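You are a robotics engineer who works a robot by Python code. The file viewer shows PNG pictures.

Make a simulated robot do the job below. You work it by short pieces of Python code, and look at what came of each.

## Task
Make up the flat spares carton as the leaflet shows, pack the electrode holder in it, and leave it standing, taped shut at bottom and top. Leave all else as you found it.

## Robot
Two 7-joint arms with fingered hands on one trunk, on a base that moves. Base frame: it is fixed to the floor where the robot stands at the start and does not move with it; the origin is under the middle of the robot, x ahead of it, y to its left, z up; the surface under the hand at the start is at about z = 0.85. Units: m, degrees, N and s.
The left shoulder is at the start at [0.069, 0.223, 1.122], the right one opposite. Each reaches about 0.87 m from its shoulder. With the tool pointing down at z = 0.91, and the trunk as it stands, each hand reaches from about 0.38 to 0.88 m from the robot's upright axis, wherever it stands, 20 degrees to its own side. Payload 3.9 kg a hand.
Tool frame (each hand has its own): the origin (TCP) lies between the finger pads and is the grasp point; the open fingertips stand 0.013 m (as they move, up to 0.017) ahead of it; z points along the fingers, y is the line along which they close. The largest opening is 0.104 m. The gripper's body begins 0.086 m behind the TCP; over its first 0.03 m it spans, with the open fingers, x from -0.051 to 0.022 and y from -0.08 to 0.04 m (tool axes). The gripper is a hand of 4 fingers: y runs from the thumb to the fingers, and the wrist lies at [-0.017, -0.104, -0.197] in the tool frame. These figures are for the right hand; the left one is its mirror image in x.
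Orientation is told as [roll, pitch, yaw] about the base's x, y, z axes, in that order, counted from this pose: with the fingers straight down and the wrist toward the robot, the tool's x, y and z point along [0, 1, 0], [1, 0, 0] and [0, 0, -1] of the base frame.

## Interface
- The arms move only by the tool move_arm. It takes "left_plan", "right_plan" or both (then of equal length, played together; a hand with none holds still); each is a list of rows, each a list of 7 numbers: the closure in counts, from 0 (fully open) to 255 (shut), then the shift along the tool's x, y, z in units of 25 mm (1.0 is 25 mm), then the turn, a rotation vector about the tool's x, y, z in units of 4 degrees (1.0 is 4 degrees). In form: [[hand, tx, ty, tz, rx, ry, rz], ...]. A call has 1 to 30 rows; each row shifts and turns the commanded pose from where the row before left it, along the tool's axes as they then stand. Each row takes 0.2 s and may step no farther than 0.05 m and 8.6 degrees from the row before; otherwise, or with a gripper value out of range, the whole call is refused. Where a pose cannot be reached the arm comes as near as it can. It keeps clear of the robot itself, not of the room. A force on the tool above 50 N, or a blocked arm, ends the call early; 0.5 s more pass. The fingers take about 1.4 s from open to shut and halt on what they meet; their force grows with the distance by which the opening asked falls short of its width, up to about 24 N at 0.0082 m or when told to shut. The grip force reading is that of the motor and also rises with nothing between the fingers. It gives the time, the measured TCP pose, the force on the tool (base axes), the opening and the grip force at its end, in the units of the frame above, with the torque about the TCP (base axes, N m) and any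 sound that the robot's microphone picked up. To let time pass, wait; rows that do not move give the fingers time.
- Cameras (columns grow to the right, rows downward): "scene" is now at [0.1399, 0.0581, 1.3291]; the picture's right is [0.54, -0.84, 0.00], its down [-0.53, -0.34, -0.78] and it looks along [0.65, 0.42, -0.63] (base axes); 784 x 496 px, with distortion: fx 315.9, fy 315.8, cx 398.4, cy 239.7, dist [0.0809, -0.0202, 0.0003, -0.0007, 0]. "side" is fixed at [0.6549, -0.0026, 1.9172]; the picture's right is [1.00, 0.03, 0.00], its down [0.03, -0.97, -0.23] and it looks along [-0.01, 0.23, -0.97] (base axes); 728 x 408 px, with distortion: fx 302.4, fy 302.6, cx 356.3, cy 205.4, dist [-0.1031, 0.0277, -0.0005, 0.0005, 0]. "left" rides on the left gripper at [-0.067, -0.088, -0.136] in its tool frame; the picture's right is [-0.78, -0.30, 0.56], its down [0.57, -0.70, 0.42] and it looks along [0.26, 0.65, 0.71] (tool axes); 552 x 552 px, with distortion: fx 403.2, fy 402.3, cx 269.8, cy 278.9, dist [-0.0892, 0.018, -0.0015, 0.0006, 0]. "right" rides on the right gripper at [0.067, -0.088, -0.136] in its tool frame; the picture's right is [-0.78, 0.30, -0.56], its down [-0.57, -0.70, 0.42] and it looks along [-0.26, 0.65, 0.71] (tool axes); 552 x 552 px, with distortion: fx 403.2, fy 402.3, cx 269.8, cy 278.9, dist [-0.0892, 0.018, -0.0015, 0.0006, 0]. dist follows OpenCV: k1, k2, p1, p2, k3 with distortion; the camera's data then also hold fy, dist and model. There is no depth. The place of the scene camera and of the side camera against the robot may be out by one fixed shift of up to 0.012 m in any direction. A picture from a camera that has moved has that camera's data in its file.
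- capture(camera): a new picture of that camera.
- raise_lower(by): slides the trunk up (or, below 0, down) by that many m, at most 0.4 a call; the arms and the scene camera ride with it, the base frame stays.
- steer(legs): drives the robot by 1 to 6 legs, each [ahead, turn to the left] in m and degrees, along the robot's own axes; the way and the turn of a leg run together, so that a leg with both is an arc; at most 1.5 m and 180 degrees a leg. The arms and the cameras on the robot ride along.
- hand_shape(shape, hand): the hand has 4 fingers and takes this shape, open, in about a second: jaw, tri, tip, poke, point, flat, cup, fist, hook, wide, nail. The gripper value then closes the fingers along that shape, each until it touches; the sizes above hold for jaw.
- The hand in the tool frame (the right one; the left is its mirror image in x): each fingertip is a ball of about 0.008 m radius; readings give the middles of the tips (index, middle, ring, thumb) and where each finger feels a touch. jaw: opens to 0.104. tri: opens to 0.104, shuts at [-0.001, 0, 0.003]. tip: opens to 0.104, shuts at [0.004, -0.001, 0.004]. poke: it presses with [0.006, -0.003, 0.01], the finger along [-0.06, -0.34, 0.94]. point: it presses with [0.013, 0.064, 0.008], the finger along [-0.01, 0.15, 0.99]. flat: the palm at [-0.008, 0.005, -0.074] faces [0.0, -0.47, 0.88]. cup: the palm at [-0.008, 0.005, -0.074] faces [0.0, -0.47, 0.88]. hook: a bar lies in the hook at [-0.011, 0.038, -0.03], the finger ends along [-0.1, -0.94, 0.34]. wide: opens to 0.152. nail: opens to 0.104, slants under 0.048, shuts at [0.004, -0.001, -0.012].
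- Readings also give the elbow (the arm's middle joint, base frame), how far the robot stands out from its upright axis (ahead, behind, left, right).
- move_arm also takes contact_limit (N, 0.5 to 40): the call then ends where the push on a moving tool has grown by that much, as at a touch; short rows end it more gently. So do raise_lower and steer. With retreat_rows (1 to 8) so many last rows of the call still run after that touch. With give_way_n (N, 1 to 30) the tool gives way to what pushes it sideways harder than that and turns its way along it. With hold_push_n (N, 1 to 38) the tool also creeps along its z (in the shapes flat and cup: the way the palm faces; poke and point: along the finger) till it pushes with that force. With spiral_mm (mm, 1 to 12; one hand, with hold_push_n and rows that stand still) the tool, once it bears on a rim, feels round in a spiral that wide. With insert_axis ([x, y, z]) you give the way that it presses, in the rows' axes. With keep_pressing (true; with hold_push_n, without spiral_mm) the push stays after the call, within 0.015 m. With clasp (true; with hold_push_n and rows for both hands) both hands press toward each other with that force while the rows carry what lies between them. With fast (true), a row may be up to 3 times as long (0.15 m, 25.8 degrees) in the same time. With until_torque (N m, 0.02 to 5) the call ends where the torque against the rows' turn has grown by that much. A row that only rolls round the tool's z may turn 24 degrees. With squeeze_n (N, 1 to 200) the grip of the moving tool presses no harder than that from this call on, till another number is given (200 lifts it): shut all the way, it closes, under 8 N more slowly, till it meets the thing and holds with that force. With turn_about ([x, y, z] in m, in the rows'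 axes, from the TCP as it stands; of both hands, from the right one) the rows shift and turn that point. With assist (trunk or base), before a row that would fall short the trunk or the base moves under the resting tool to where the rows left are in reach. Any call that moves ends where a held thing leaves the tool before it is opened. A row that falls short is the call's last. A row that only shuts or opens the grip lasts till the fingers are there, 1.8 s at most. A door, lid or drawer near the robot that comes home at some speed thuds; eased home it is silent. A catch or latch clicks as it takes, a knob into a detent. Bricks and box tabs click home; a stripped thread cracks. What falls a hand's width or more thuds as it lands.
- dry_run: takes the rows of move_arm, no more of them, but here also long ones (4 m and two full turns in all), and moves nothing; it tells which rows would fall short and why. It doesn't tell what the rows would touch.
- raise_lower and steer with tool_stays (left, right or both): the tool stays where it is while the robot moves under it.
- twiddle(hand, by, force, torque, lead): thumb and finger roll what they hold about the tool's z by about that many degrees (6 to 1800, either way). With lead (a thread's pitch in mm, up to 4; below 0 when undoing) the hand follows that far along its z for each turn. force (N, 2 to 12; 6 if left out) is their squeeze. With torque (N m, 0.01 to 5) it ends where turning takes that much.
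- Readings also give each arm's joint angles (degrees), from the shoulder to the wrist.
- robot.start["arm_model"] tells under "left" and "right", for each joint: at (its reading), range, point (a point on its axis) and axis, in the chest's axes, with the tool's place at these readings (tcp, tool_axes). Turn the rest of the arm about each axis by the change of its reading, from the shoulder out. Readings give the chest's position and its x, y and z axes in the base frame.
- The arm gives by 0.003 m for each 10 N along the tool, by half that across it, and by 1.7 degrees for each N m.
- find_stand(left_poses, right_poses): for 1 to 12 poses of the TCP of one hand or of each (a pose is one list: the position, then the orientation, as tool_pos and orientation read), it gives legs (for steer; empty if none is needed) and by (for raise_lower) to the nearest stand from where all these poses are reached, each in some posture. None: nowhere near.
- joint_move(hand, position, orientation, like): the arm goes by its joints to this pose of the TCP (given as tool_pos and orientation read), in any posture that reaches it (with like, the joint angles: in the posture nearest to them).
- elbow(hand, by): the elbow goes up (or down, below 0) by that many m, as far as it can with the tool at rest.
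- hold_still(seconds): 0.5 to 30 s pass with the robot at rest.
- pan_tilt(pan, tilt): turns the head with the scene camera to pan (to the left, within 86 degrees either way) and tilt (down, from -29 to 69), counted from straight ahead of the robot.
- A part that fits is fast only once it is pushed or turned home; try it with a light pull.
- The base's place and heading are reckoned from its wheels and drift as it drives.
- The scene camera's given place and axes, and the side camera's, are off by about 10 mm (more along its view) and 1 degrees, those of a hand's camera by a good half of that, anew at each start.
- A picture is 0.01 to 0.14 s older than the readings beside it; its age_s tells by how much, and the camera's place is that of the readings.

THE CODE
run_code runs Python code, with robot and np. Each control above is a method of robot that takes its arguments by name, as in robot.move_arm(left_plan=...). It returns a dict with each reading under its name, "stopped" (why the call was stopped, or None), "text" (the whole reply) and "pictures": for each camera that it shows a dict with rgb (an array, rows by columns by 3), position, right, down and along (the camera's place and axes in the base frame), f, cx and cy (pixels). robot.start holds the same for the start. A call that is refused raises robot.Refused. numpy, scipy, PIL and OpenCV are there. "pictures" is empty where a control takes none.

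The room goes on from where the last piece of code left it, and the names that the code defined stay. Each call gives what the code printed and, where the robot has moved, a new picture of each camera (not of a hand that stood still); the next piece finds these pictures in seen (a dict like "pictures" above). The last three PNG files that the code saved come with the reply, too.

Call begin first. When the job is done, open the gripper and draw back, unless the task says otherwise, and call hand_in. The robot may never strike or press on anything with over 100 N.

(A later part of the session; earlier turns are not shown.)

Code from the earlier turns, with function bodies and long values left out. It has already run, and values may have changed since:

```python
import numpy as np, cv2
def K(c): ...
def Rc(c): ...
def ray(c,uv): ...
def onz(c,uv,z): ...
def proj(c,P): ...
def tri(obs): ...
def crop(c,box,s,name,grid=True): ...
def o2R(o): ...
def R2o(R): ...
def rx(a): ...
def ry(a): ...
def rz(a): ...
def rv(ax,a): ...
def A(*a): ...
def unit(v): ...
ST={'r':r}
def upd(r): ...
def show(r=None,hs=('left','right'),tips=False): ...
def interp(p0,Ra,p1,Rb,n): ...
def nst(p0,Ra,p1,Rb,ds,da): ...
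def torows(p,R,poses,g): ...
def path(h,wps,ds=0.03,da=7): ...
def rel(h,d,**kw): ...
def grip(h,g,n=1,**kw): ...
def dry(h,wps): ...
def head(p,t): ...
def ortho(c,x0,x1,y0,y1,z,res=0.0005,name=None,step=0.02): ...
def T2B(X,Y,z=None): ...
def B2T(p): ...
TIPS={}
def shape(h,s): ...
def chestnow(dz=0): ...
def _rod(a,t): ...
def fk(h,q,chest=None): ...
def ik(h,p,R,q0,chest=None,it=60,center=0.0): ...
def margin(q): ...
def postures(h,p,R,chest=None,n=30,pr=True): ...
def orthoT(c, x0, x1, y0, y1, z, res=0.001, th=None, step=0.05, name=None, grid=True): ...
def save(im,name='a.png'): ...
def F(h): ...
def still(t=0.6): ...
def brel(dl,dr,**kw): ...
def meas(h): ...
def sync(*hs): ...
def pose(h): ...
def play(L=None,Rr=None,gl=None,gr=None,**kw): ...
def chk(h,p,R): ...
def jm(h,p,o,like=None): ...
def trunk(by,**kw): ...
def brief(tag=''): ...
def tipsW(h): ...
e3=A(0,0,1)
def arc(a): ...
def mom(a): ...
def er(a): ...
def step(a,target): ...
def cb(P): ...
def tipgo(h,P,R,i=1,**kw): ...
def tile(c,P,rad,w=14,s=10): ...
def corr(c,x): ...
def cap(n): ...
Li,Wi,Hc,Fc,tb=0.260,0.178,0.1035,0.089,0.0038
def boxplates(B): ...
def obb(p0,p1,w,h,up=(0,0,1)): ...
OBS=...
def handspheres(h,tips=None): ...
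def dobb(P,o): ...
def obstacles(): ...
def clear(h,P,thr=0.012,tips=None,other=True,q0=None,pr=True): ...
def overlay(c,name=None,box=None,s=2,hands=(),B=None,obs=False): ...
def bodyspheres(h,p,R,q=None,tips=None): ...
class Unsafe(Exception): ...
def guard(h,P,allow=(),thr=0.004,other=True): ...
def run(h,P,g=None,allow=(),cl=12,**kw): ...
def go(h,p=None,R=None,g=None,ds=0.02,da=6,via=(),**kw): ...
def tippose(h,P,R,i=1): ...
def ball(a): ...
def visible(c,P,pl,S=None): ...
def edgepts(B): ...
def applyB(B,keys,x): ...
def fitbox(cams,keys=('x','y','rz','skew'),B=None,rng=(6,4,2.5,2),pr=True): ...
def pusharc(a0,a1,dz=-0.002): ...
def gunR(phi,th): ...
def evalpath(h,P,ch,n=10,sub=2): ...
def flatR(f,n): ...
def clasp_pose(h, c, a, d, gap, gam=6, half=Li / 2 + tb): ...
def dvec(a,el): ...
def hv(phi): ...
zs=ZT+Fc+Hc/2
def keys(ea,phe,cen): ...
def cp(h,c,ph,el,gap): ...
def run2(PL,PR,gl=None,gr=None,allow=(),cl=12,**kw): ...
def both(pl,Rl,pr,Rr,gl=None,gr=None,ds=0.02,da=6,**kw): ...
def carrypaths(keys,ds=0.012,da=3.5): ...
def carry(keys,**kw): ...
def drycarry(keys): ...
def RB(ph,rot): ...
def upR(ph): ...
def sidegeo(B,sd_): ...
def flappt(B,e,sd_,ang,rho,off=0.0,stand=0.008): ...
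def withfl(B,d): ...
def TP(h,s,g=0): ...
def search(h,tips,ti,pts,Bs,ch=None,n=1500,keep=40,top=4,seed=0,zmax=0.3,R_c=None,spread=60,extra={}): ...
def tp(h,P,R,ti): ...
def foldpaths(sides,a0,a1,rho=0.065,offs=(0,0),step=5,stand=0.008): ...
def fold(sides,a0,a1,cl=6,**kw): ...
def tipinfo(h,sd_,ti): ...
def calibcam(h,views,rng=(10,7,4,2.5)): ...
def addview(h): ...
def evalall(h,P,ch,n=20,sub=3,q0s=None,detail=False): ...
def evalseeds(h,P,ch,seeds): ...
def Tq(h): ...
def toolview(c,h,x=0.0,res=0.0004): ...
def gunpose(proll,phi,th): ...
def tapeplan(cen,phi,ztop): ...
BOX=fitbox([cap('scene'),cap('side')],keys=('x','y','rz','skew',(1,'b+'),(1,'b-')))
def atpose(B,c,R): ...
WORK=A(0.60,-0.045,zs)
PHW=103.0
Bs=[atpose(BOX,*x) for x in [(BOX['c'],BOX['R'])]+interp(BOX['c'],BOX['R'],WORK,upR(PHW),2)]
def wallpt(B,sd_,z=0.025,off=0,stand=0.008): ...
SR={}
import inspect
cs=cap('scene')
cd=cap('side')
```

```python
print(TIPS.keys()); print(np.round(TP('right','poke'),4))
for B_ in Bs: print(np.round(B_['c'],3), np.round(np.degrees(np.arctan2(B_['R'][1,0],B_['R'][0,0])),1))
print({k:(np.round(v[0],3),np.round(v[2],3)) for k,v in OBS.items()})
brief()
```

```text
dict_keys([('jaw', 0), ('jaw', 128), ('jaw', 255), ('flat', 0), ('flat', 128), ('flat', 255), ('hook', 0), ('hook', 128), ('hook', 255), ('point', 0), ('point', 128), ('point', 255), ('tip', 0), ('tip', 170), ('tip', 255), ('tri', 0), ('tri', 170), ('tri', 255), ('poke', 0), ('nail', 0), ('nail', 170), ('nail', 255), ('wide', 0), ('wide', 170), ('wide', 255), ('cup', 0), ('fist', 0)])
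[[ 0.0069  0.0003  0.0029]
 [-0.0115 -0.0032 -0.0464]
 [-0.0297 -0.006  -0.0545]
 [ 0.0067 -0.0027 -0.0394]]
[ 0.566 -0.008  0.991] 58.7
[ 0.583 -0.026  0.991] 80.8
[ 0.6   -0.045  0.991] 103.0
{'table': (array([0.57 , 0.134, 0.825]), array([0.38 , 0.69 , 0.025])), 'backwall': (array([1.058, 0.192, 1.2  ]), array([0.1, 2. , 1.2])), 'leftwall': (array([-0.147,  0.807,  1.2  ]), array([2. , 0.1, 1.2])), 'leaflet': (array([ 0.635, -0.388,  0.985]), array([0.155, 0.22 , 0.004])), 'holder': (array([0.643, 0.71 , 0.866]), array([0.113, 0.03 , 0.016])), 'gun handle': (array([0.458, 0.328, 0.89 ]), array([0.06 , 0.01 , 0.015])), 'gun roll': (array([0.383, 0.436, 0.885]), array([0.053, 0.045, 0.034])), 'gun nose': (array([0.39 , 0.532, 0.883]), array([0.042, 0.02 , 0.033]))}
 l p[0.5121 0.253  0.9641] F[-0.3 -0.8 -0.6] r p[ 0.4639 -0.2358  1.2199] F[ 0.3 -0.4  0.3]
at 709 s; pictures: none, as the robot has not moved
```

```python
rel('left',(0,0,0.10)) if False else go('left',pose('left')[0]+A(0,0,0.11),cl=None)
shape('left','poke');shape('right','poke');still(0.5)
RL=o2R([-52,-36,1])
def pk(h,P,R): return np.array(P)-R@TP(h,'poke')[0],R
for h,sd_,R,q0 in (('left','a+',RL,[13,35,-32,82,-14,17,91]),('right','a-',o2R([90,-22,-41]),[-4,48,-43,95,-116,-47,-134]),('right','a-',o2R([26,-70,0]),[-24,17,-23,108,3,30,13])):
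    P=[pk(h,wallpt(Bs[0],sd_,stand=0.05)+e3*0.03,R)]+[pk(h,wallpt(B_,sd_),R) for B_ in Bs]+[pk(h,wallpt(Bs[-1],sd_,stand=0.05),R)]
    print(h,np.round(P[0][0],3));evalall(h,P,chestnow(),q0s=[np.array(q0,float)],detail=True,sub=1)
    clear(h,P[:2],q0=q0)
show()
```

```text
left [0.664 0.155 1.043]
      [ 13.  36. -33.  83. -11.  16.  88.] [0.16 0.38 1.09] [0.49 0.28 1.04]
      [  7.  38. -32.  91. -10.  14.  84.] [0.13 0.39 1.09] [0.46 0.28 1.04]
      [  0.  37. -32.  99. -10.  10.  80.] [0.1  0.39 1.08] [0.42 0.26 1.04]
      [ -2.  43. -29. 100.  -6.  14.  80.] [0.09 0.41 1.1 ] [0.41 0.3  1.04]
[ 13.  35. -32.  82. -14.  17.  91.] [59, 52, 44, 43] [ -2.  43. -29. 100.  -6.  14.  80.]
clear left n 2 margin 59 err 0.000 q [ 13.  36. -32.  83. -13.  17.  89.] {('finger', 'wall a+'): (0.007, 1), ('tip', 'wall a+'): (-0.002, 1), ('thumb', 'wall a+'): (0.011, 1), ('tip', 'flap+1 a+'): (0.01, 1)}
right [ 0.47  -0.168  1.039]
      [  -2.   50.  -46.   96. -113.  -49. -135.] [ 0.08 -0.43  1.12] [ 0.29 -0.22  0.95]
      [  10.   53.  -50.   86. -109.  -49. -127.] [ 0.13 -0.44  1.14] [ 0.36 -0.26  0.95]
      [  23.   51.  -57.   72. -106.  -49. -119.] [ 0.19 -0.42  1.15] [ 0.43 -0.28  0.95]
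      [  28.   55.  -64.   68. -104.  -52. -113.] [ 0.21 -0.43  1.17] [ 0.44 -0.32  0.95]
[  -4.   48.  -43.   95. -116.  -47. -134.] [36, 44, 52, 59] [  28.   55.  -64.   68. -104.  -52. -113.]
clear right n 2 margin 38 err 0.000 q [  -4.   49.  -44.   96. -115.  -48. -134.] {('finger', 'wall a-'): (0.012, 1), ('tip', 'wall a-'): (0.002, 1)}
right [ 0.47  -0.172  1.045]
      [-25.  18. -24. 110.   5.  29.  11.] [-0.03 -0.29  1.06] [ 0.3  -0.24  0.98]
      [-13.  21. -20. 100.  10.  28.  15.] [ 0.03 -0.32  1.05] [ 0.37 -0.28  0.98]
      [  0.  23. -20.  88.  15.  29.  16.] [ 0.1  -0.33  1.05] [ 0.44 -0.29  0.98]
      [  2.  28. -20.  84.  17.  32.  20.] [ 0.11 -0.35  1.07] [ 0.45 -0.33  0.98]
[-24.  17. -23. 108.   3.  30.  13.] [34, 43, 46, 51] [  2.  28. -20.  84.  17.  32.  20.]
clear right n 2 margin 27 err 0.000 q [-25.  17. -23. 109.   3.  29.  12.] {('finger', 'wall a-'): (0.004, 1), ('tip', 'wall a-'): (0.004, 1), ('finger', 'flap+1 a-'): (0.008, 1)}
t 714.5 stopped: None
  left [0.4583, 0.3414, 1.0747] [0.2, -28.2, 25.1] F [-0.5, 1.1, -0.2] T [0.01, -0.01, 0.0] gap 0.0001 gf 0.0 poke q [-25.4, 57.3, -14.4, 140.0, -22.3, -66.8, 79.9]
  right [0.4986, -0.1492, 1.2199] [-0.1, -9.8, 60.0] F [0.0, 0.1, 0.1] T [0.0, 0.06, -0.02] gap 0.0 gf 0.0 poke q [56.7, 92.0, -52.3, 112.1, -56.7, 47.0, 144.6]
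   > left_mean force: [0.1, -0.28, -0.05]
   > right_mean force: [0.14, 0.18, -0.05]
   > stops so far: 1, the hardest at 53 N
at 715 s; pictures: scene, left, side
```

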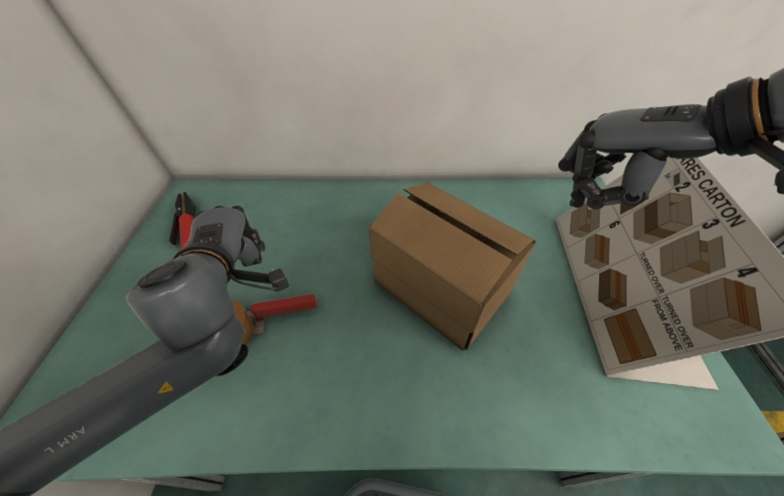

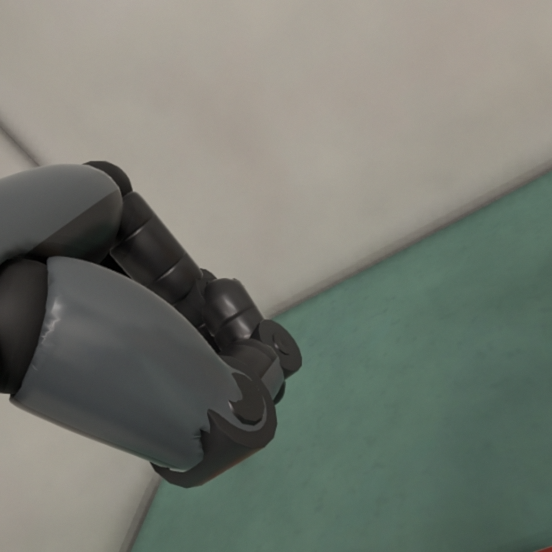

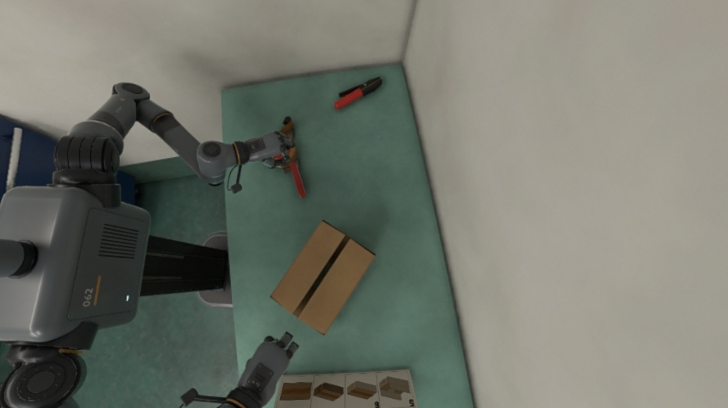

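```python
def jcheck(h,p,R,like,n=16,pr=True):
    R=o2R(R) if np.ndim(R)==1 else R
    q1,e,_=ik(h,np.array(p,float),R,np.array(like,float),center=0.1);q0=np.array(ST['r'][h+'_joint angles'],float)
    ob=obstacles();oh='left' if h=='right' else 'right';on,oP,orr=bodyspheres(oh,*pose(oh),ST['r'][oh+'_joint angles']);w={}
    for u in np.linspace(0,1,n):
        q=q0+(q1-q0)*u;p_,R_=fk(h,q)[:2];nm,S,r_=bodyspheres(h,p_,R_,q)
        D={k:dobb(S,o)-r_ for k,o in ob.items()};D['other']=(np.linalg.norm(S[:,None]-oP[None],axis=2)-orr[None]).min(1)-r_
        for k,d in D.items():
            if d.min()<w.get(k,(0.08,))[0]: w[k]=(round(float(d.min()),3),nm[d.argmin()],round(u,2))
    if pr: print('jcheck',h,'q1',np.round(q1),'m%.0f e%.4f'%(margin(q1),e),w)
    return q1,min([v[0] for v in w.values()]+[0.08])
RR=o2R([26,-70,0])
jcheck('left',(0.66,0.22,1.12),RL,[13,35,-32,82,-14,17,91])
jcheck('right',(0.47,-0.2,1.14),RR,[-24,17,-23,108,3,30,13])
jcheck('right',(0.55,-0.2,1.22),RR,[-24,17,-23,108,3,30,13])
jcheck('right',(0.58,-0.2,1.28),RR,[-24,17,-23,108,3,30,13])
```

```text
jcheck left q1 [ 18.  58. -32.  89.  -4.  19. 101.] m55 e0.0000 {}
jcheck right q1 [-33.  25. -12. 131.  -2.  17.  29.] m13 e0.0000 {}
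jcheck right q1 [-13.  29.  -9. 130.   2.  -0.  34.] m14 e0.0000 {}
jcheck right q1 [ -3.  32.  -6. 130.   6. -10.  37.] m14 e0.0000 {}
at 715 s; pictures: none, as the robot has not moved
```

```python
q1,m=jcheck('right',(0.50,-0.21,1.12),RR,[-24,17,-23,108,3,30,13])
if m>0.04: jm('right',(0.50,-0.21,1.12),RR,like=q1)
q1,m=jcheck('left',(0.66,0.22,1.10),RL,[13,35,-32,82,-14,17,91])
if m>0.04: jm('left',(0.66,0.22,1.10),RL,like=q1)
both(*pk('left',wallpt(BOX,'a+',stand=0.035),RL),*pk('right',wallpt(BOX,'a-',stand=0.035),RR),cl=6)
still(0.5);show()
cs=cap('scene');cd=cap('side');B=fitbox([cs,cd],keys=('x','y','rz'))
```

```text
jcheck right q1 [-27.  26. -12. 124.   2.  18.  27.] m20 e0.0000 {'flap+1 b+': (0.075, 'tip', np.float64(0.93)), 'flap+1 b-': (0.068, 'tip', np.float64(0.93))}
Traceback (most recent call last):
  File "code95", line 3, in <module>
    if m>0.04: jm('right',(0.50,-0.21,1.12),RR,like=q1)
               ~~^^^^^^^^^^^^^^^^^^^^^^^^^^^^^^^^^^^^^^
  File "code24", line 43, in jm
    r=upd(robot.joint_move(hand=h,position=[float(x) for x in p],orientation=[float(x) for x in o],**kw));sync(h);return r
          ~~~~~~~~~~~~~~~~^^^^^^^^^^^^^^^^^^^^^^^^^^^^^^^^^^^^^^^^^^^^^^^^^^^^^^^^^^^^^^^^^^^^^^^^^^^^^^
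Refused: it found no way there; nothing moved
at 715 s; pictures: scene, side
```

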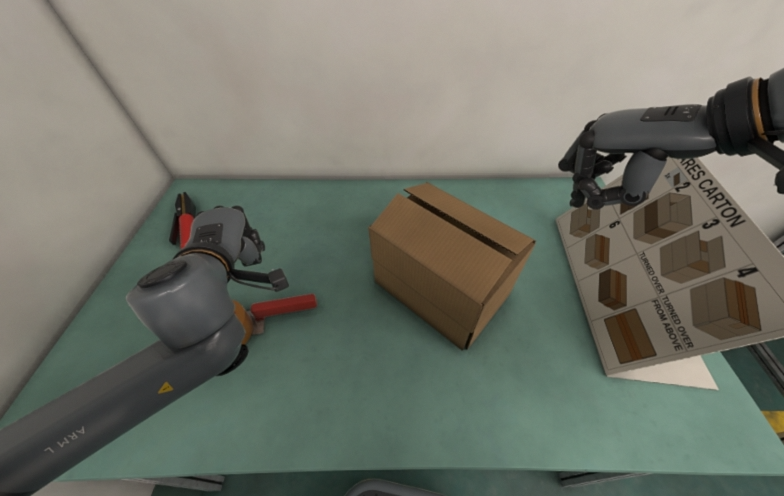

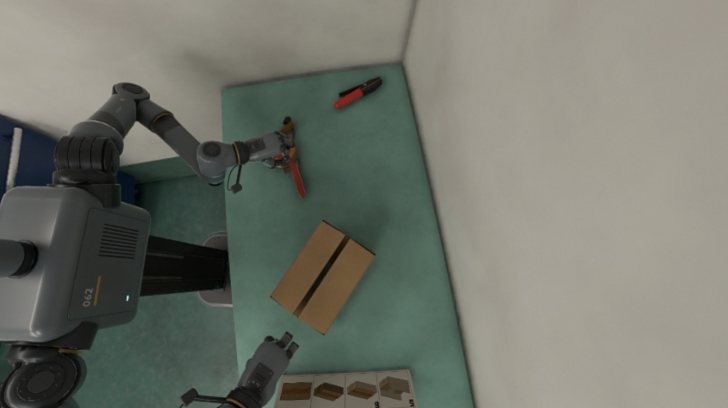

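```python
def jpath(h,q1,n=30):
    q0=np.array(ST['r'][h+'_joint angles'],float)
    return [fk(h,q0+(np.array(q1)-q0)*u)[:2] for u in np.linspace(0,1,n+1)[1:]]
P=jpath('right',q1,10)
for p,R in P: print(np.round(p,3),np.round(R2o(R)))
print(dry('right',P))
print(dry('right',[((0.50,-0.21,1.12),RR)]))
clear('right',path('right',[((0.50,-0.21,1.12),RR)],0.02,6))
```

```text
[ 0.481 -0.104  1.202] [  2. -17.  69.]
[ 0.464 -0.066  1.195] [  3. -26.  76.]
[ 0.453 -0.039  1.196] [  3. -37.  79.]
[ 0.45  -0.024  1.203] [  1. -47.  80.]
[ 0.456 -0.023  1.21 ] [ -0. -57.  77.]
[ 0.468 -0.036  1.212] [  0. -66.  70.]
[ 0.484 -0.063  1.206] [  5. -72.  56.]
[ 0.498 -0.103  1.189] [ 16. -74.  34.]
[ 0.505 -0.153  1.16 ] [ 25. -74.  13.]
[ 0.5  -0.21  1.12] [ 26. -70.   0.]
every row is in reach
right fingertips at the last pose, as now bent (base frame): [[0.494, -0.204, 1.115], [0.463, -0.24, 1.13], [0.463, -0.26, 1.126], [0.463, -0.209, 1.133]]
every row is in reach
right fingertips at the last pose, as now bent (base frame): [[0.494, -0.204, 1.115], [0.464, -0.24, 1.13], [0.463, -0.26, 1.126], [0.463, -0.209, 1.133]]
clear right n 13 margin 12 err 0.000 q [-26.  18.  -8. 120. -22.  22.  48.] {}
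at 715 s; pictures: scene, side
```

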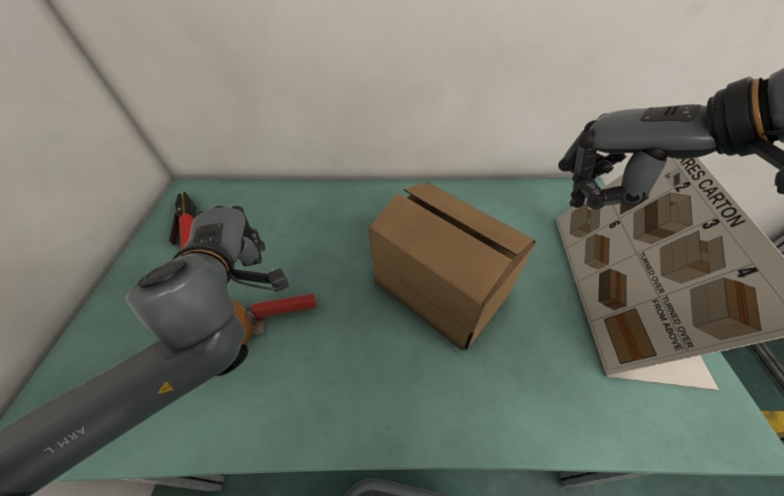

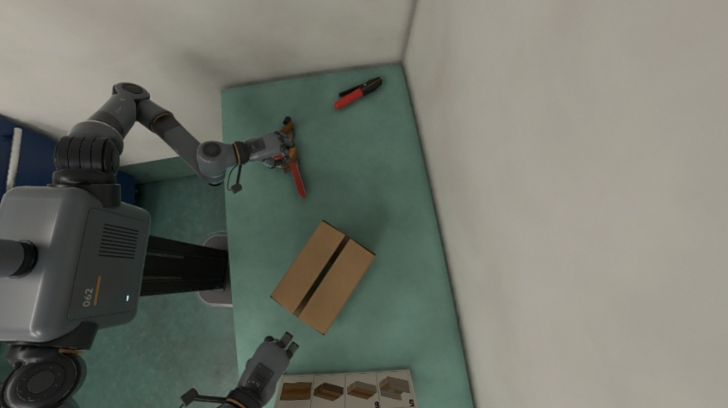

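```python
go('right',(0.50,-0.21,1.12),RR,cl=None);show(hs=('right',))
print(dry('left',[((0.66,0.22,1.10),RL)]))
go('left',(0.66,0.22,1.10),RL,cl=None)
both(*pk('left',wallpt(BOX,'a+',stand=0.035),RL),*pk('right',wallpt(BOX,'a-',stand=0.035),RR),cl=6)
still(0.5);show()
cs=cap('scene');cd=cap('side');B=fitbox([cs,cd],keys=('x','y','rz'))
```

```text
t 717.9 stopped: None
  right [0.498, -0.2107, 1.121] [25.1, -69.9, 0.8] F [0.6, -0.5, 0.0] T [0.02, -0.02, 0.02] gap 0.0 gf 0.1 poke q [-26.4, 18.3, -8.1, 119.8, -21.9, 21.8, 47.5]
   > right joints allow a turn about the tool's z of: [40.0, -250.0]
   > stops so far: 1, the hardest at 53 N
every row is in reach
left fingertips at the last pose, as now bent (base frame): [[0.644, 0.218, 1.094], [0.646, 0.262, 1.112], [0.648, 0.28, 1.101], [0.64, 0.236, 1.127]]
t 728.0 stopped: None
  left [0.6572, 0.1418, 1.0096] [-51.3, -35.5, 0.7] F [-0.6, 0.3, -0.8] T [0.04, -0.02, 0.0] gap 0.0001 gf 0.1 poke q [18.7, 44.7, -42.1, 84.7, 18.7, 15.5, 67.3]
  right [0.4783, -0.1606, 1.0155] [25.0, -70.1, 0.9] F [0.7, 1.3, 0.3] T [0.03, 0.03, 0.01] gap 0.0 gf 0.1 poke q [-28.7, 12.3, -17.3, 107.4, -13.0, 33.0, 26.8]
   > left_mean force: [-0.05, -0.44, 0.11]
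   > right_mean force: [-0.02, -0.21, 0.26]
   > stops so far: 1, the hardest at 53 N
box c [ 0.5555 -0.1089  0.9907] skew 0.4 a [0.663 0.748 0.   ] c [0. 0. 1.] n [201, 186] med 0.22 {}
at 728 s; pictures: scene, right, left, side
```

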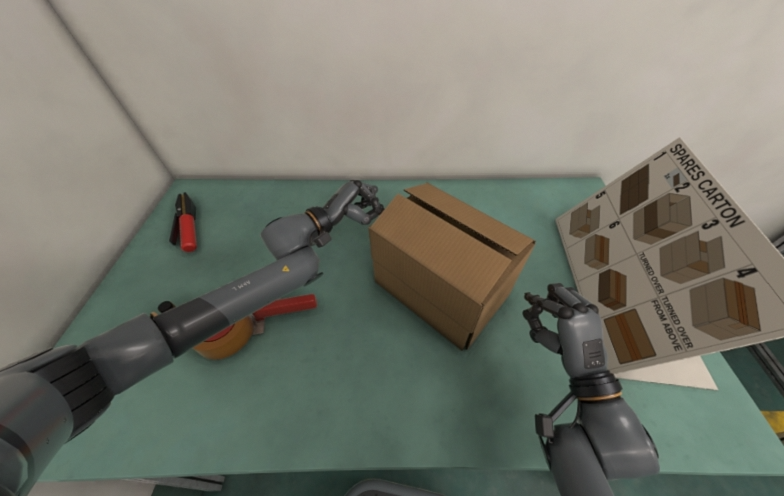

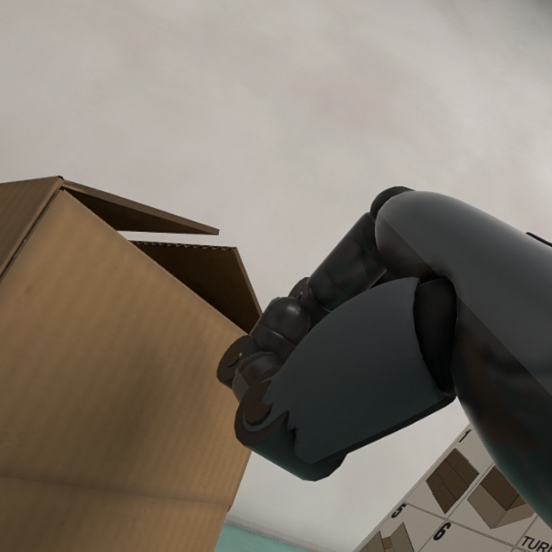

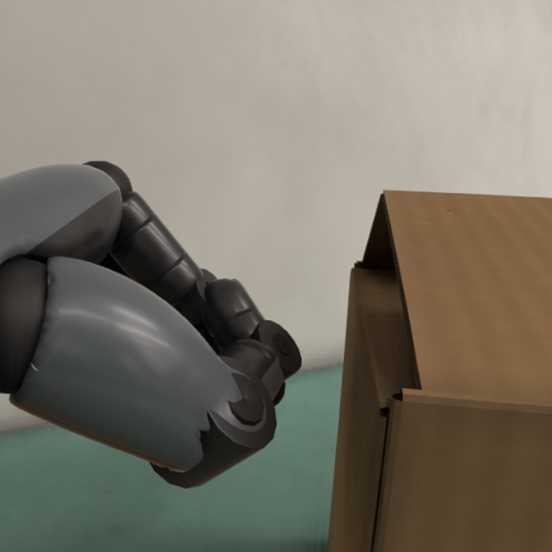

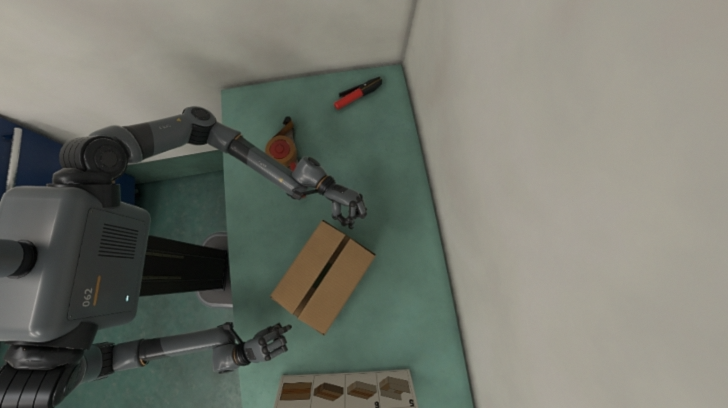

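```python
AL=(('tip,finger,thumb','wall a,flap+1'),)
def pinchto(B,st,**kw):
    r=both(*pk('left',wallpt(B,'a+',stand=st),RL),*pk('right',wallpt(B,'a-',stand=st),RR),allow=AL,**kw);still(0.6)
    print(st,'F',[np.round(F(h)@B['R'],1) for h in ('left','right')],r['stopped']);return r
for st in (0.013,0.009,0.0075,0.006,0.0048):
    pinchto(BOX,st,cl=7)
    if abs(F('left')@BOX['R'][:,0])>3.3: break
print(ST['r']['text'])
```

```text
0.013 F [array([ 0.8, -0.2,  0.2]), array([ 0.1,  0.3, -0. ])] None
0.009 F [array([ 3. ,  0.5, -0. ]), array([-2.3, -0.4,  0. ])] None
0.0075 F [array([5.4, 0.3, 0.5]), array([-5.6, -0.9, -0.7])] None
time_s: 733.4
left_tool_pos: [0.6413, 0.1211, 1.0093]
left_orientation: [-51.4, -35.5, 0.6]
left_wrist_force: [3.5, 5.7, -0.5]
left_mean force: [2.53, 4.82, 0.53]
left_torque: [-0.07, 0.05, -0.2]
left_finger_gap: 0.0001
left_gripper_force: 0.1
left_shape: poke
left_fingertips: [[-0.0046, -0.0206, -0.0079], [0.0105, -0.0029, -0.0465], [0.0295, -0.0069, -0.0541], [-0.0181, -0.0011, -0.0359]]
left_touch: [-, -, -, [-0.0261, -0.024, -0.0219]]
left_joint angles: [15.8, 42.4, -40.2, 88.6, 17.4, 12.1, 65.3]
left_elbow: [0.174, 0.3969, 1.1142]
right_tool_pos: [0.4917, -0.1385, 1.0162]
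right_orientation: [24.7, -69.9, 1.1]
right_wrist_force: [-2.2, -5.0, 0.3]
right_mean force: [-2.11, -5.26, -0.72]
right_torque: [-0.02, -0.01, 0.03]
right_finger_gap: 0.0
right_gripper_force: 0.0
right_shape: poke
right_fingertips: [[0.0062, -0.003, 0.0024], [-0.0117, -0.0023, -0.0453], [-0.03, -0.0069, -0.0548], [0.0075, -0.0026, -0.04]]
right_touch: [[0.0114, -0.0013, 0.0112], -, -, -]
right_joint angles: [-26.1, 11.9, -20.2, 106.8, -9.1, 30.2, 21.6]
right_elbow: [-0.0415, -0.2675, 1.057]
trunk travel left (down, up): [-0.778, 0.162]
robot x, y, heading: [-0.0031, 0.0009, -0.1]
stands out: [0.678, 0.235, 0.479, 0.327]
chest position: [0.0001, -0.0005, 1.3248]
chest axes: [[1.0, 0.0, -0.0002], [0.0, 1.0, 0.0], [0.0002, 0.0, 1.0]]
head pan, tilt: [10.0, 50.0]
stops so far: 1, the hardest at 53 N
at 733 s; pictures: scene, right, left, side
```

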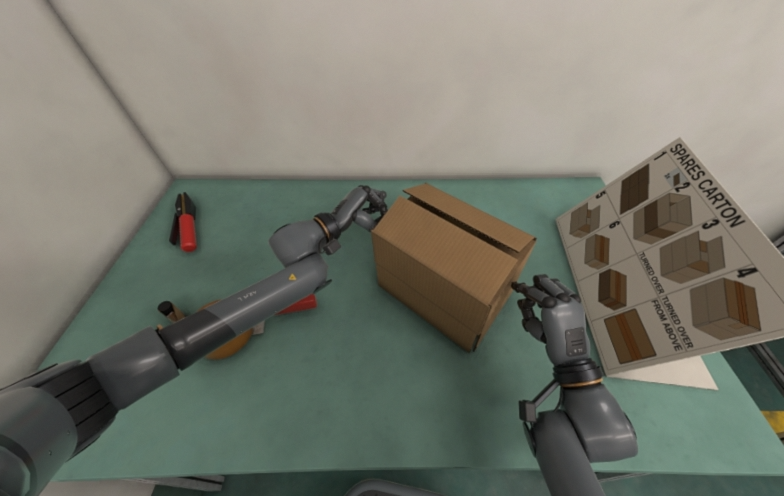

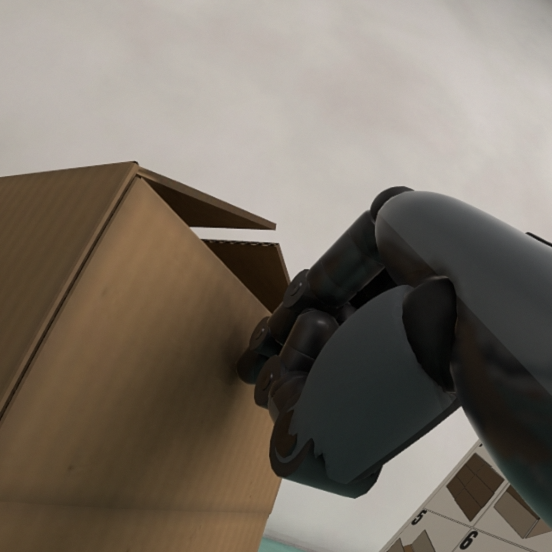

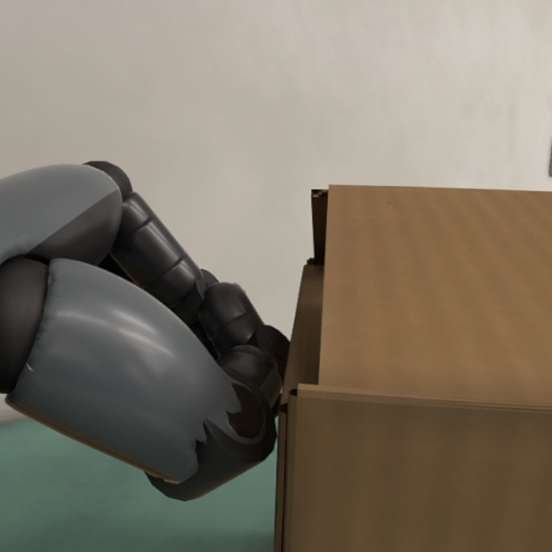

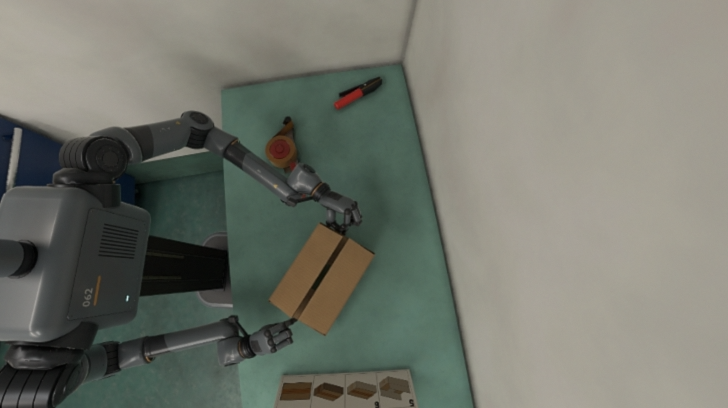

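```python
pinchto(BOX,0.02,cl=None)
go('left',pose('left')[0]+BOX['R'][:,0]*0.07+A(0,0,0.06),cl=None,allow=AL)
print(ST['r']['left_fingertips'])
shape('left','point');still(0.5);print(ST['r']['left_fingertips'])
shape('left','poke');still(1.0);print(ST['r']['left_fingertips'])
cs=cap('scene');cd=cap('side');BOX=fitbox([cs,cd],keys=('x','y','rz'),rng=(10,6,4,2.5,2))
```

```text
0.02 F [array([ 0.2, -0.2, -0.1]), array([-0. , -0. ,  0.3])] None
[[-0.0053, -0.019, -0.0067], [0.0105, -0.0029, -0.0465], [0.0295, -0.0069, -0.0541], [-0.0186, 0.0001, -0.0354]]
[[-0.0132, 0.0626, -0.0006], [0.0114, -0.0073, -0.0557], [0.0302, -0.0096, -0.0615], [-0.0181, 0.0297, -0.0277]]
[[-0.006, -0.0145, -0.0027], [0.0105, -0.0024, -0.0461], [0.0295, -0.0069, -0.0538], [-0.0176, -0.0003, -0.0343]]
box c [ 0.5496 -0.1165  0.9907] skew 0.4 a [0.644 0.765 0.   ] c [0. 0. 1.] n [188, 178] med 0.42 {}
at 741 s; pictures: scene, right, left, side
```

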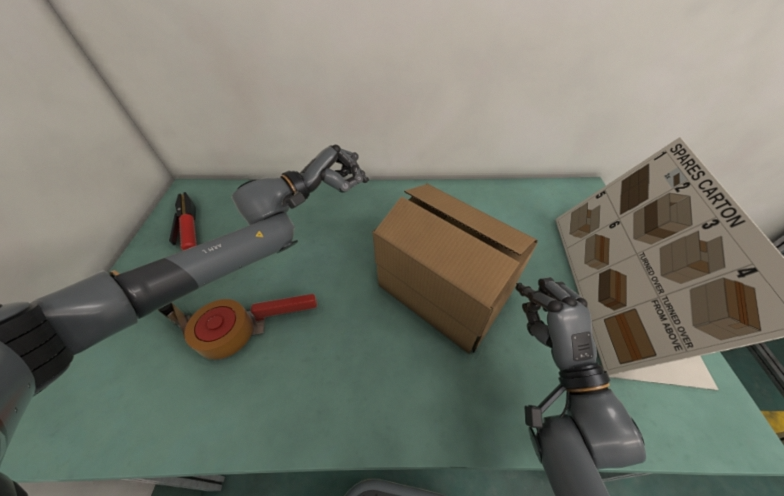

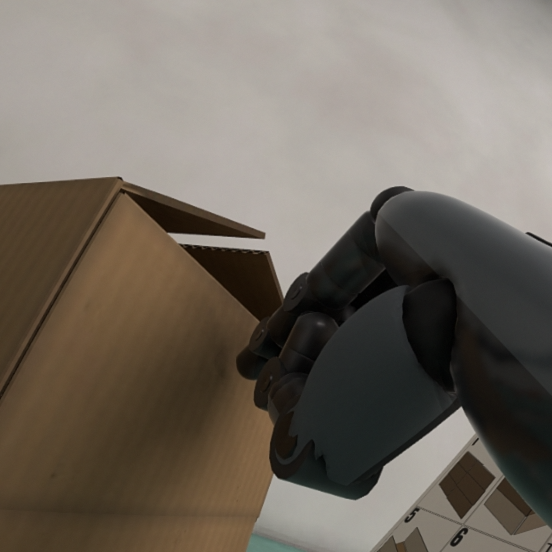

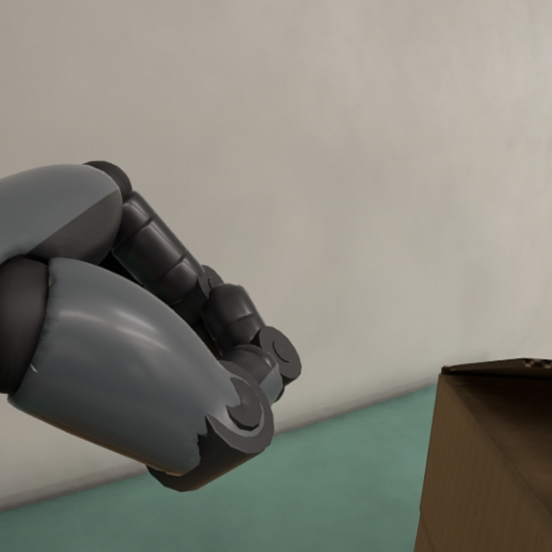

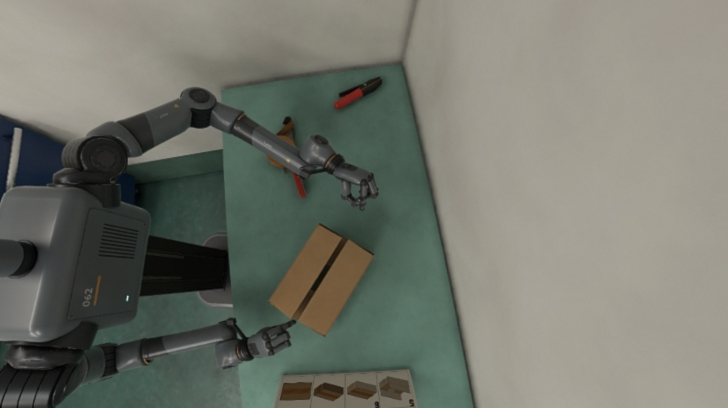

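```python
print(np.round(TP('left','point'),4))
shape('left','jaw');still(0.5);print(ST['r']['left_fingertips'])
grip('left',255,1,squeeze_n=10);still(0.5);print(ST['r']['left_fingertips'])
shape('left','poke');still(1.0);print(ST['r']['left_fingertips'], ST['r']['left_touch'])
```

```text
[[-0.0133  0.063   0.0003]
 [ 0.0113 -0.0074 -0.0561]
 [ 0.0307 -0.0096 -0.0613]
 [-0.0188  0.0293 -0.0246]]
[[-0.0124, 0.0569, 0.0026], [0.0113, 0.0595, 0.0042], [0.0359, 0.0593, 0.0005], [0.0004, -0.0599, 0.0012]]
[[-0.0064, 0.0041, 0.0047], [0.0105, 0.0031, 0.0026], [0.0299, 0.0052, 0.0001], [-0.0005, -0.0045, 0.0023]]
Traceback (most recent call last):
  File "code100", line 5, in <module>
    shape('left','poke');still(1.0);print(ST['r']['left_fingertips'], ST['r']['left_touch'])
                                                                      ~~~~~~~^^^^^^^^^^^^^^
KeyError: 'left_touch'
at 749 s; pictures: scene, side
```

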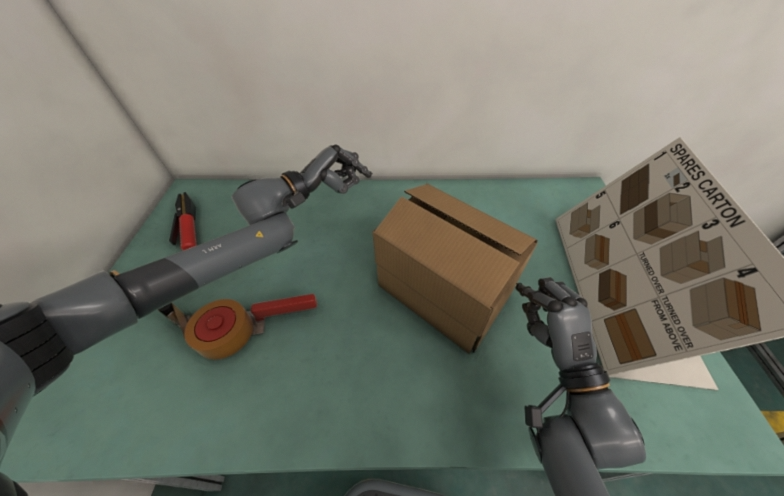

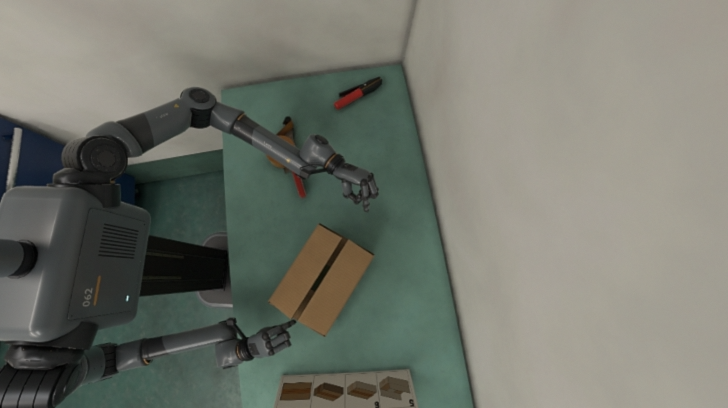

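```python
print(ST['r']['left_fingertips'])
GUNPIC=[cap('scene')]
TIP0={h:np.array(ST['r'][h+'_fingertips'][0]) for h in ('left','right')}
def pk(h,P,R): return np.array(P)-R@TIP0[h],R
pinchto(BOX,0.03,cl=6)
for st in (0.013,0.009,0.0075,0.0062,0.005):
    pinchto(BOX,st,cl=7)
    if abs(F('left')@BOX['R'][:,0])>3.3: break
print([l for l in ST['r']['text'].split('\n') if 'touch' in l or 'fingertips' in l])
```

```text
[[-0.007, 0.0006, 0.0024], [0.0116, -0.0025, -0.0455], [0.0304, -0.007, -0.0532], [-0.0063, -0.0035, -0.0402]]
0.03 F [array([ 0.3, -0. ,  0.1]), array([ 0. , -0.1, -0.2])] None
0.013 F [array([ 0.3, -0.1, -0.1]), array([ 0.1, -0.1, -0.1])] None
0.009 F [array([ 0.9,  0.3, -0. ]), array([-0.1, -0.1, -0.2])] None
0.0075 F [array([2.3, 0.3, 0.3]), array([-1.8, -0.1,  0.3])] None
0.0062 F [array([ 4.2, -0.2, -0.8]), array([-4.5,  0.1,  0.2])] None
['left_fingertips: [[-0.007, -0.0007, 0.0032], [0.0116, -0.0025, -0.0455], [0.0304, -0.007, -0.0532], [-0.0057, -0.0041, -0.0404]]', 'left_touch: [[-0.011, -0.0001, 0.009], -, -, -]', 'right_fingertips: [[0.0068, -0.001, 0.0034], [-0.0117, -0.0023, -0.0453], [-0.03, -0.0069, -0.0548], [0.0069, -0.0037, -0.0397]]', 'right_touch: [[0.0111, 0.0026, 0.0103], -, -, -]']
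at 760 s; pictures: scene, right, left, side
```

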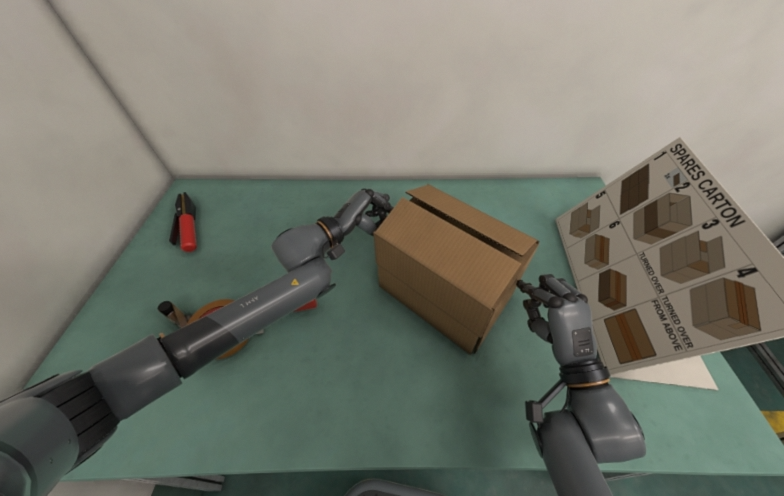

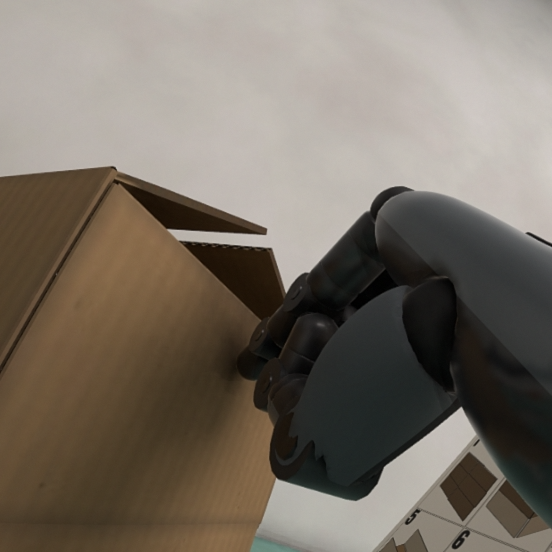

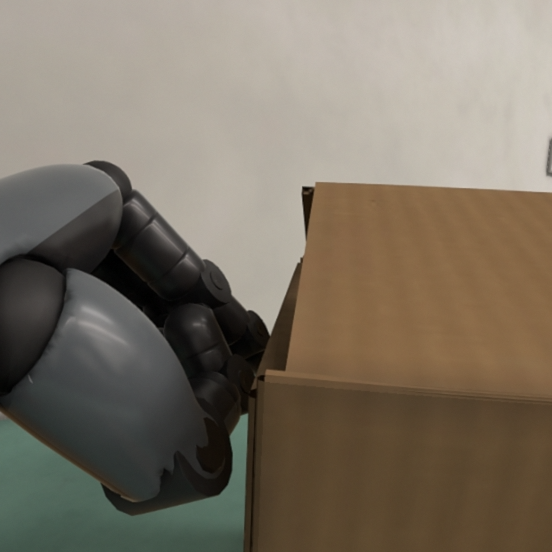

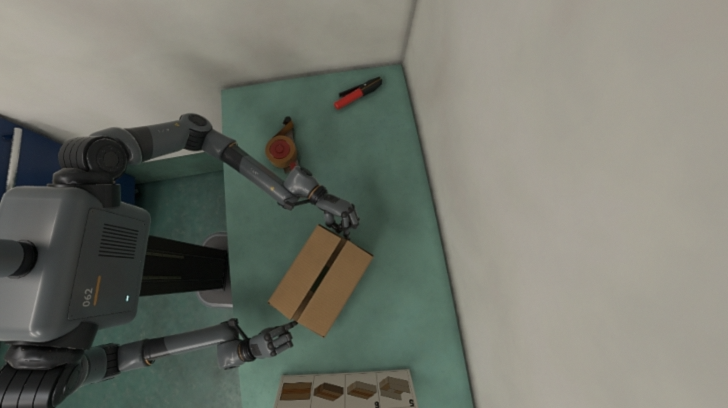

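```python
def heading(B): return np.degrees(np.arctan2(B['R'][1,0],B['R'][0,0]))
def turnbox(c1,ph1,st=0.005,n=None,**kw):
    c0=BOX['c'].copy();ph0=heading(BOX);n=n or int(max(1,abs(ph1-ph0)/2.0,np.linalg.norm(c1-c0)/0.004));PL=[];PR=[]
    for u in np.linspace(0,1,n+1)[1:]:
        B=atpose(BOX,c0+(c1-c0)*u,rz(ph0+(ph1-ph0)*u))
        PL.append(pk('left',wallpt(B,'a+',stand=st),RL));PR.append(pk('right',wallpt(B,'a-',stand=st),RR))
    r=run2(PL,PR,allow=(('*','wall a,wall b,flap'),),**kw)
    if not r['stopped']: BOX['c'],BOX['R']=B['c'],B['R']
    still(0.6);print('F',[np.round(F(h)@BOX['R'],1) for h in ('left','right')],r['stopped'])
print(np.round(rz(30),3),heading(BOX))
pinchto(BOX,0.005,cl=None)
c0=BOX['c'].copy();ph0=heading(BOX)
turnbox(c0+A(0,0,0.006),ph0,n=3,cl=None)
turnbox(c0+(WORK-c0)/3+A(0,0,0.006),ph0+(PHW-ph0)/3,cl=8)
```

```text
[[ 0.866 -0.5    0.   ]
 [ 0.5    0.866  0.   ]
 [ 0.     0.     1.   ]] 60.22601164788289
!! left err 0.0060 0.8
0.005 F [array([ 7.3, -0.2, -1.3]), array([-7.5,  0.3,  0.9])] None
F [array([ 8.2, -0. , -0.6]), array([-8.2,  0.3, -0.7])] None
F [array([ 8.5, -0.2, -0.6]), array([-8.2,  0. , -0.2])] None
at 766 s; pictures: scene, right, left, side
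```

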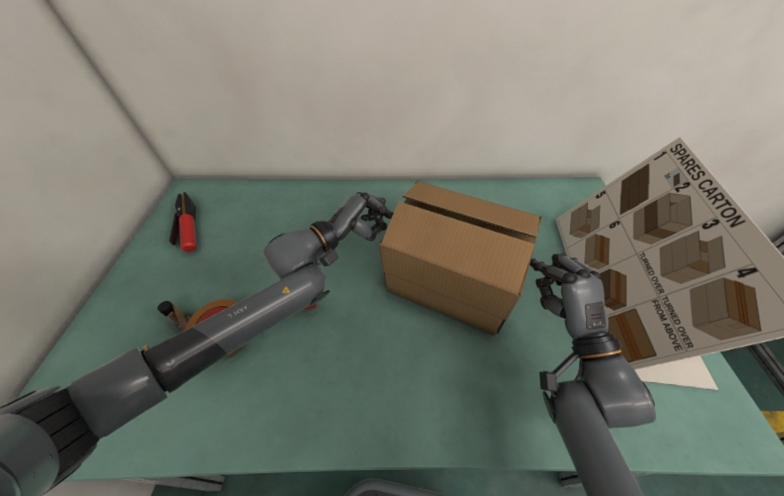

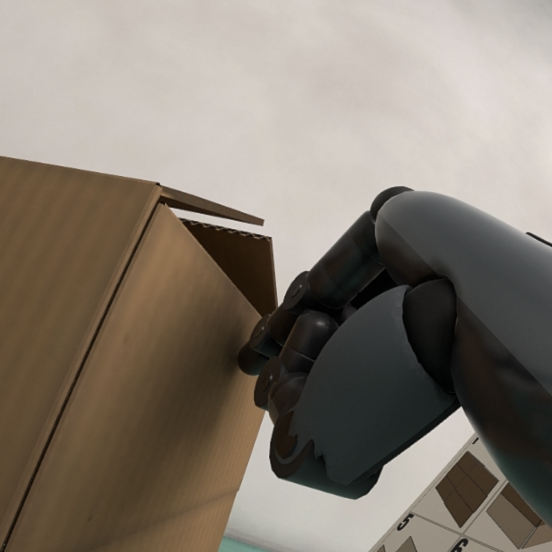

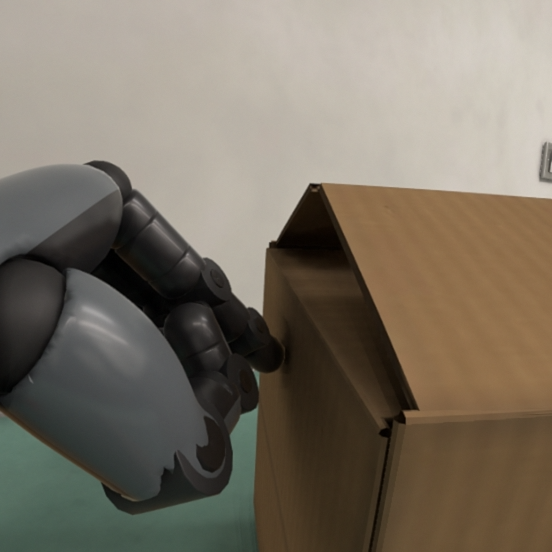

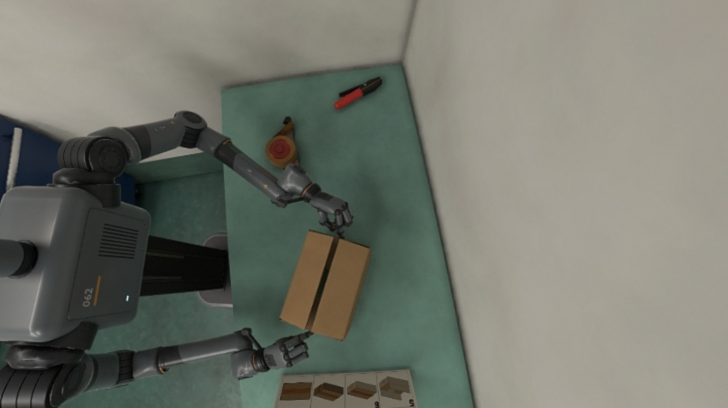

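```python
cs=cap('scene');cd=cap('side');B=fitbox([cs,cd],keys=('x','y','z','rx','ry','rz'),rng=(8,6,4,2.5,2));print(heading(B),np.round(B['c']-BOX['c'],4))
turnbox(c0+(WORK-c0)*2/3+A(0,0,0.006),ph0+(PHW-ph0)*2/3,st=0.0056,cl=8)
cs=cap('scene');cd=cap('side');B=fitbox([cs,cd],keys=('x','y','z','rx','ry','rz'),rng=(8,6,4,2.5,2));print(heading(B),np.round(B['c']-BOX['c'],4))
```

```text
box c [ 0.5614 -0.1319  0.9991] skew 0.4 a [ 0.427  0.904 -0.01 ] c [-0.06   0.039  0.997] n [206, 223] med 0.31 {}
75.03521216519265 [ 0.0016 -0.0035  0.0024]
F [array([ 8.1, -0.1, -0.8]), array([-8.2,  0.1, -0.5])] None
box c [ 0.5718 -0.1449  0.9994] skew 0.4 a [ 0.171  0.985 -0.009] c [-0.066  0.021  0.998] n [207, 222] med 0.38 {}
90.47653427273285 [ 0.0013 -0.0049  0.0026]
at 768 s; pictures: scene, right, left, side
```

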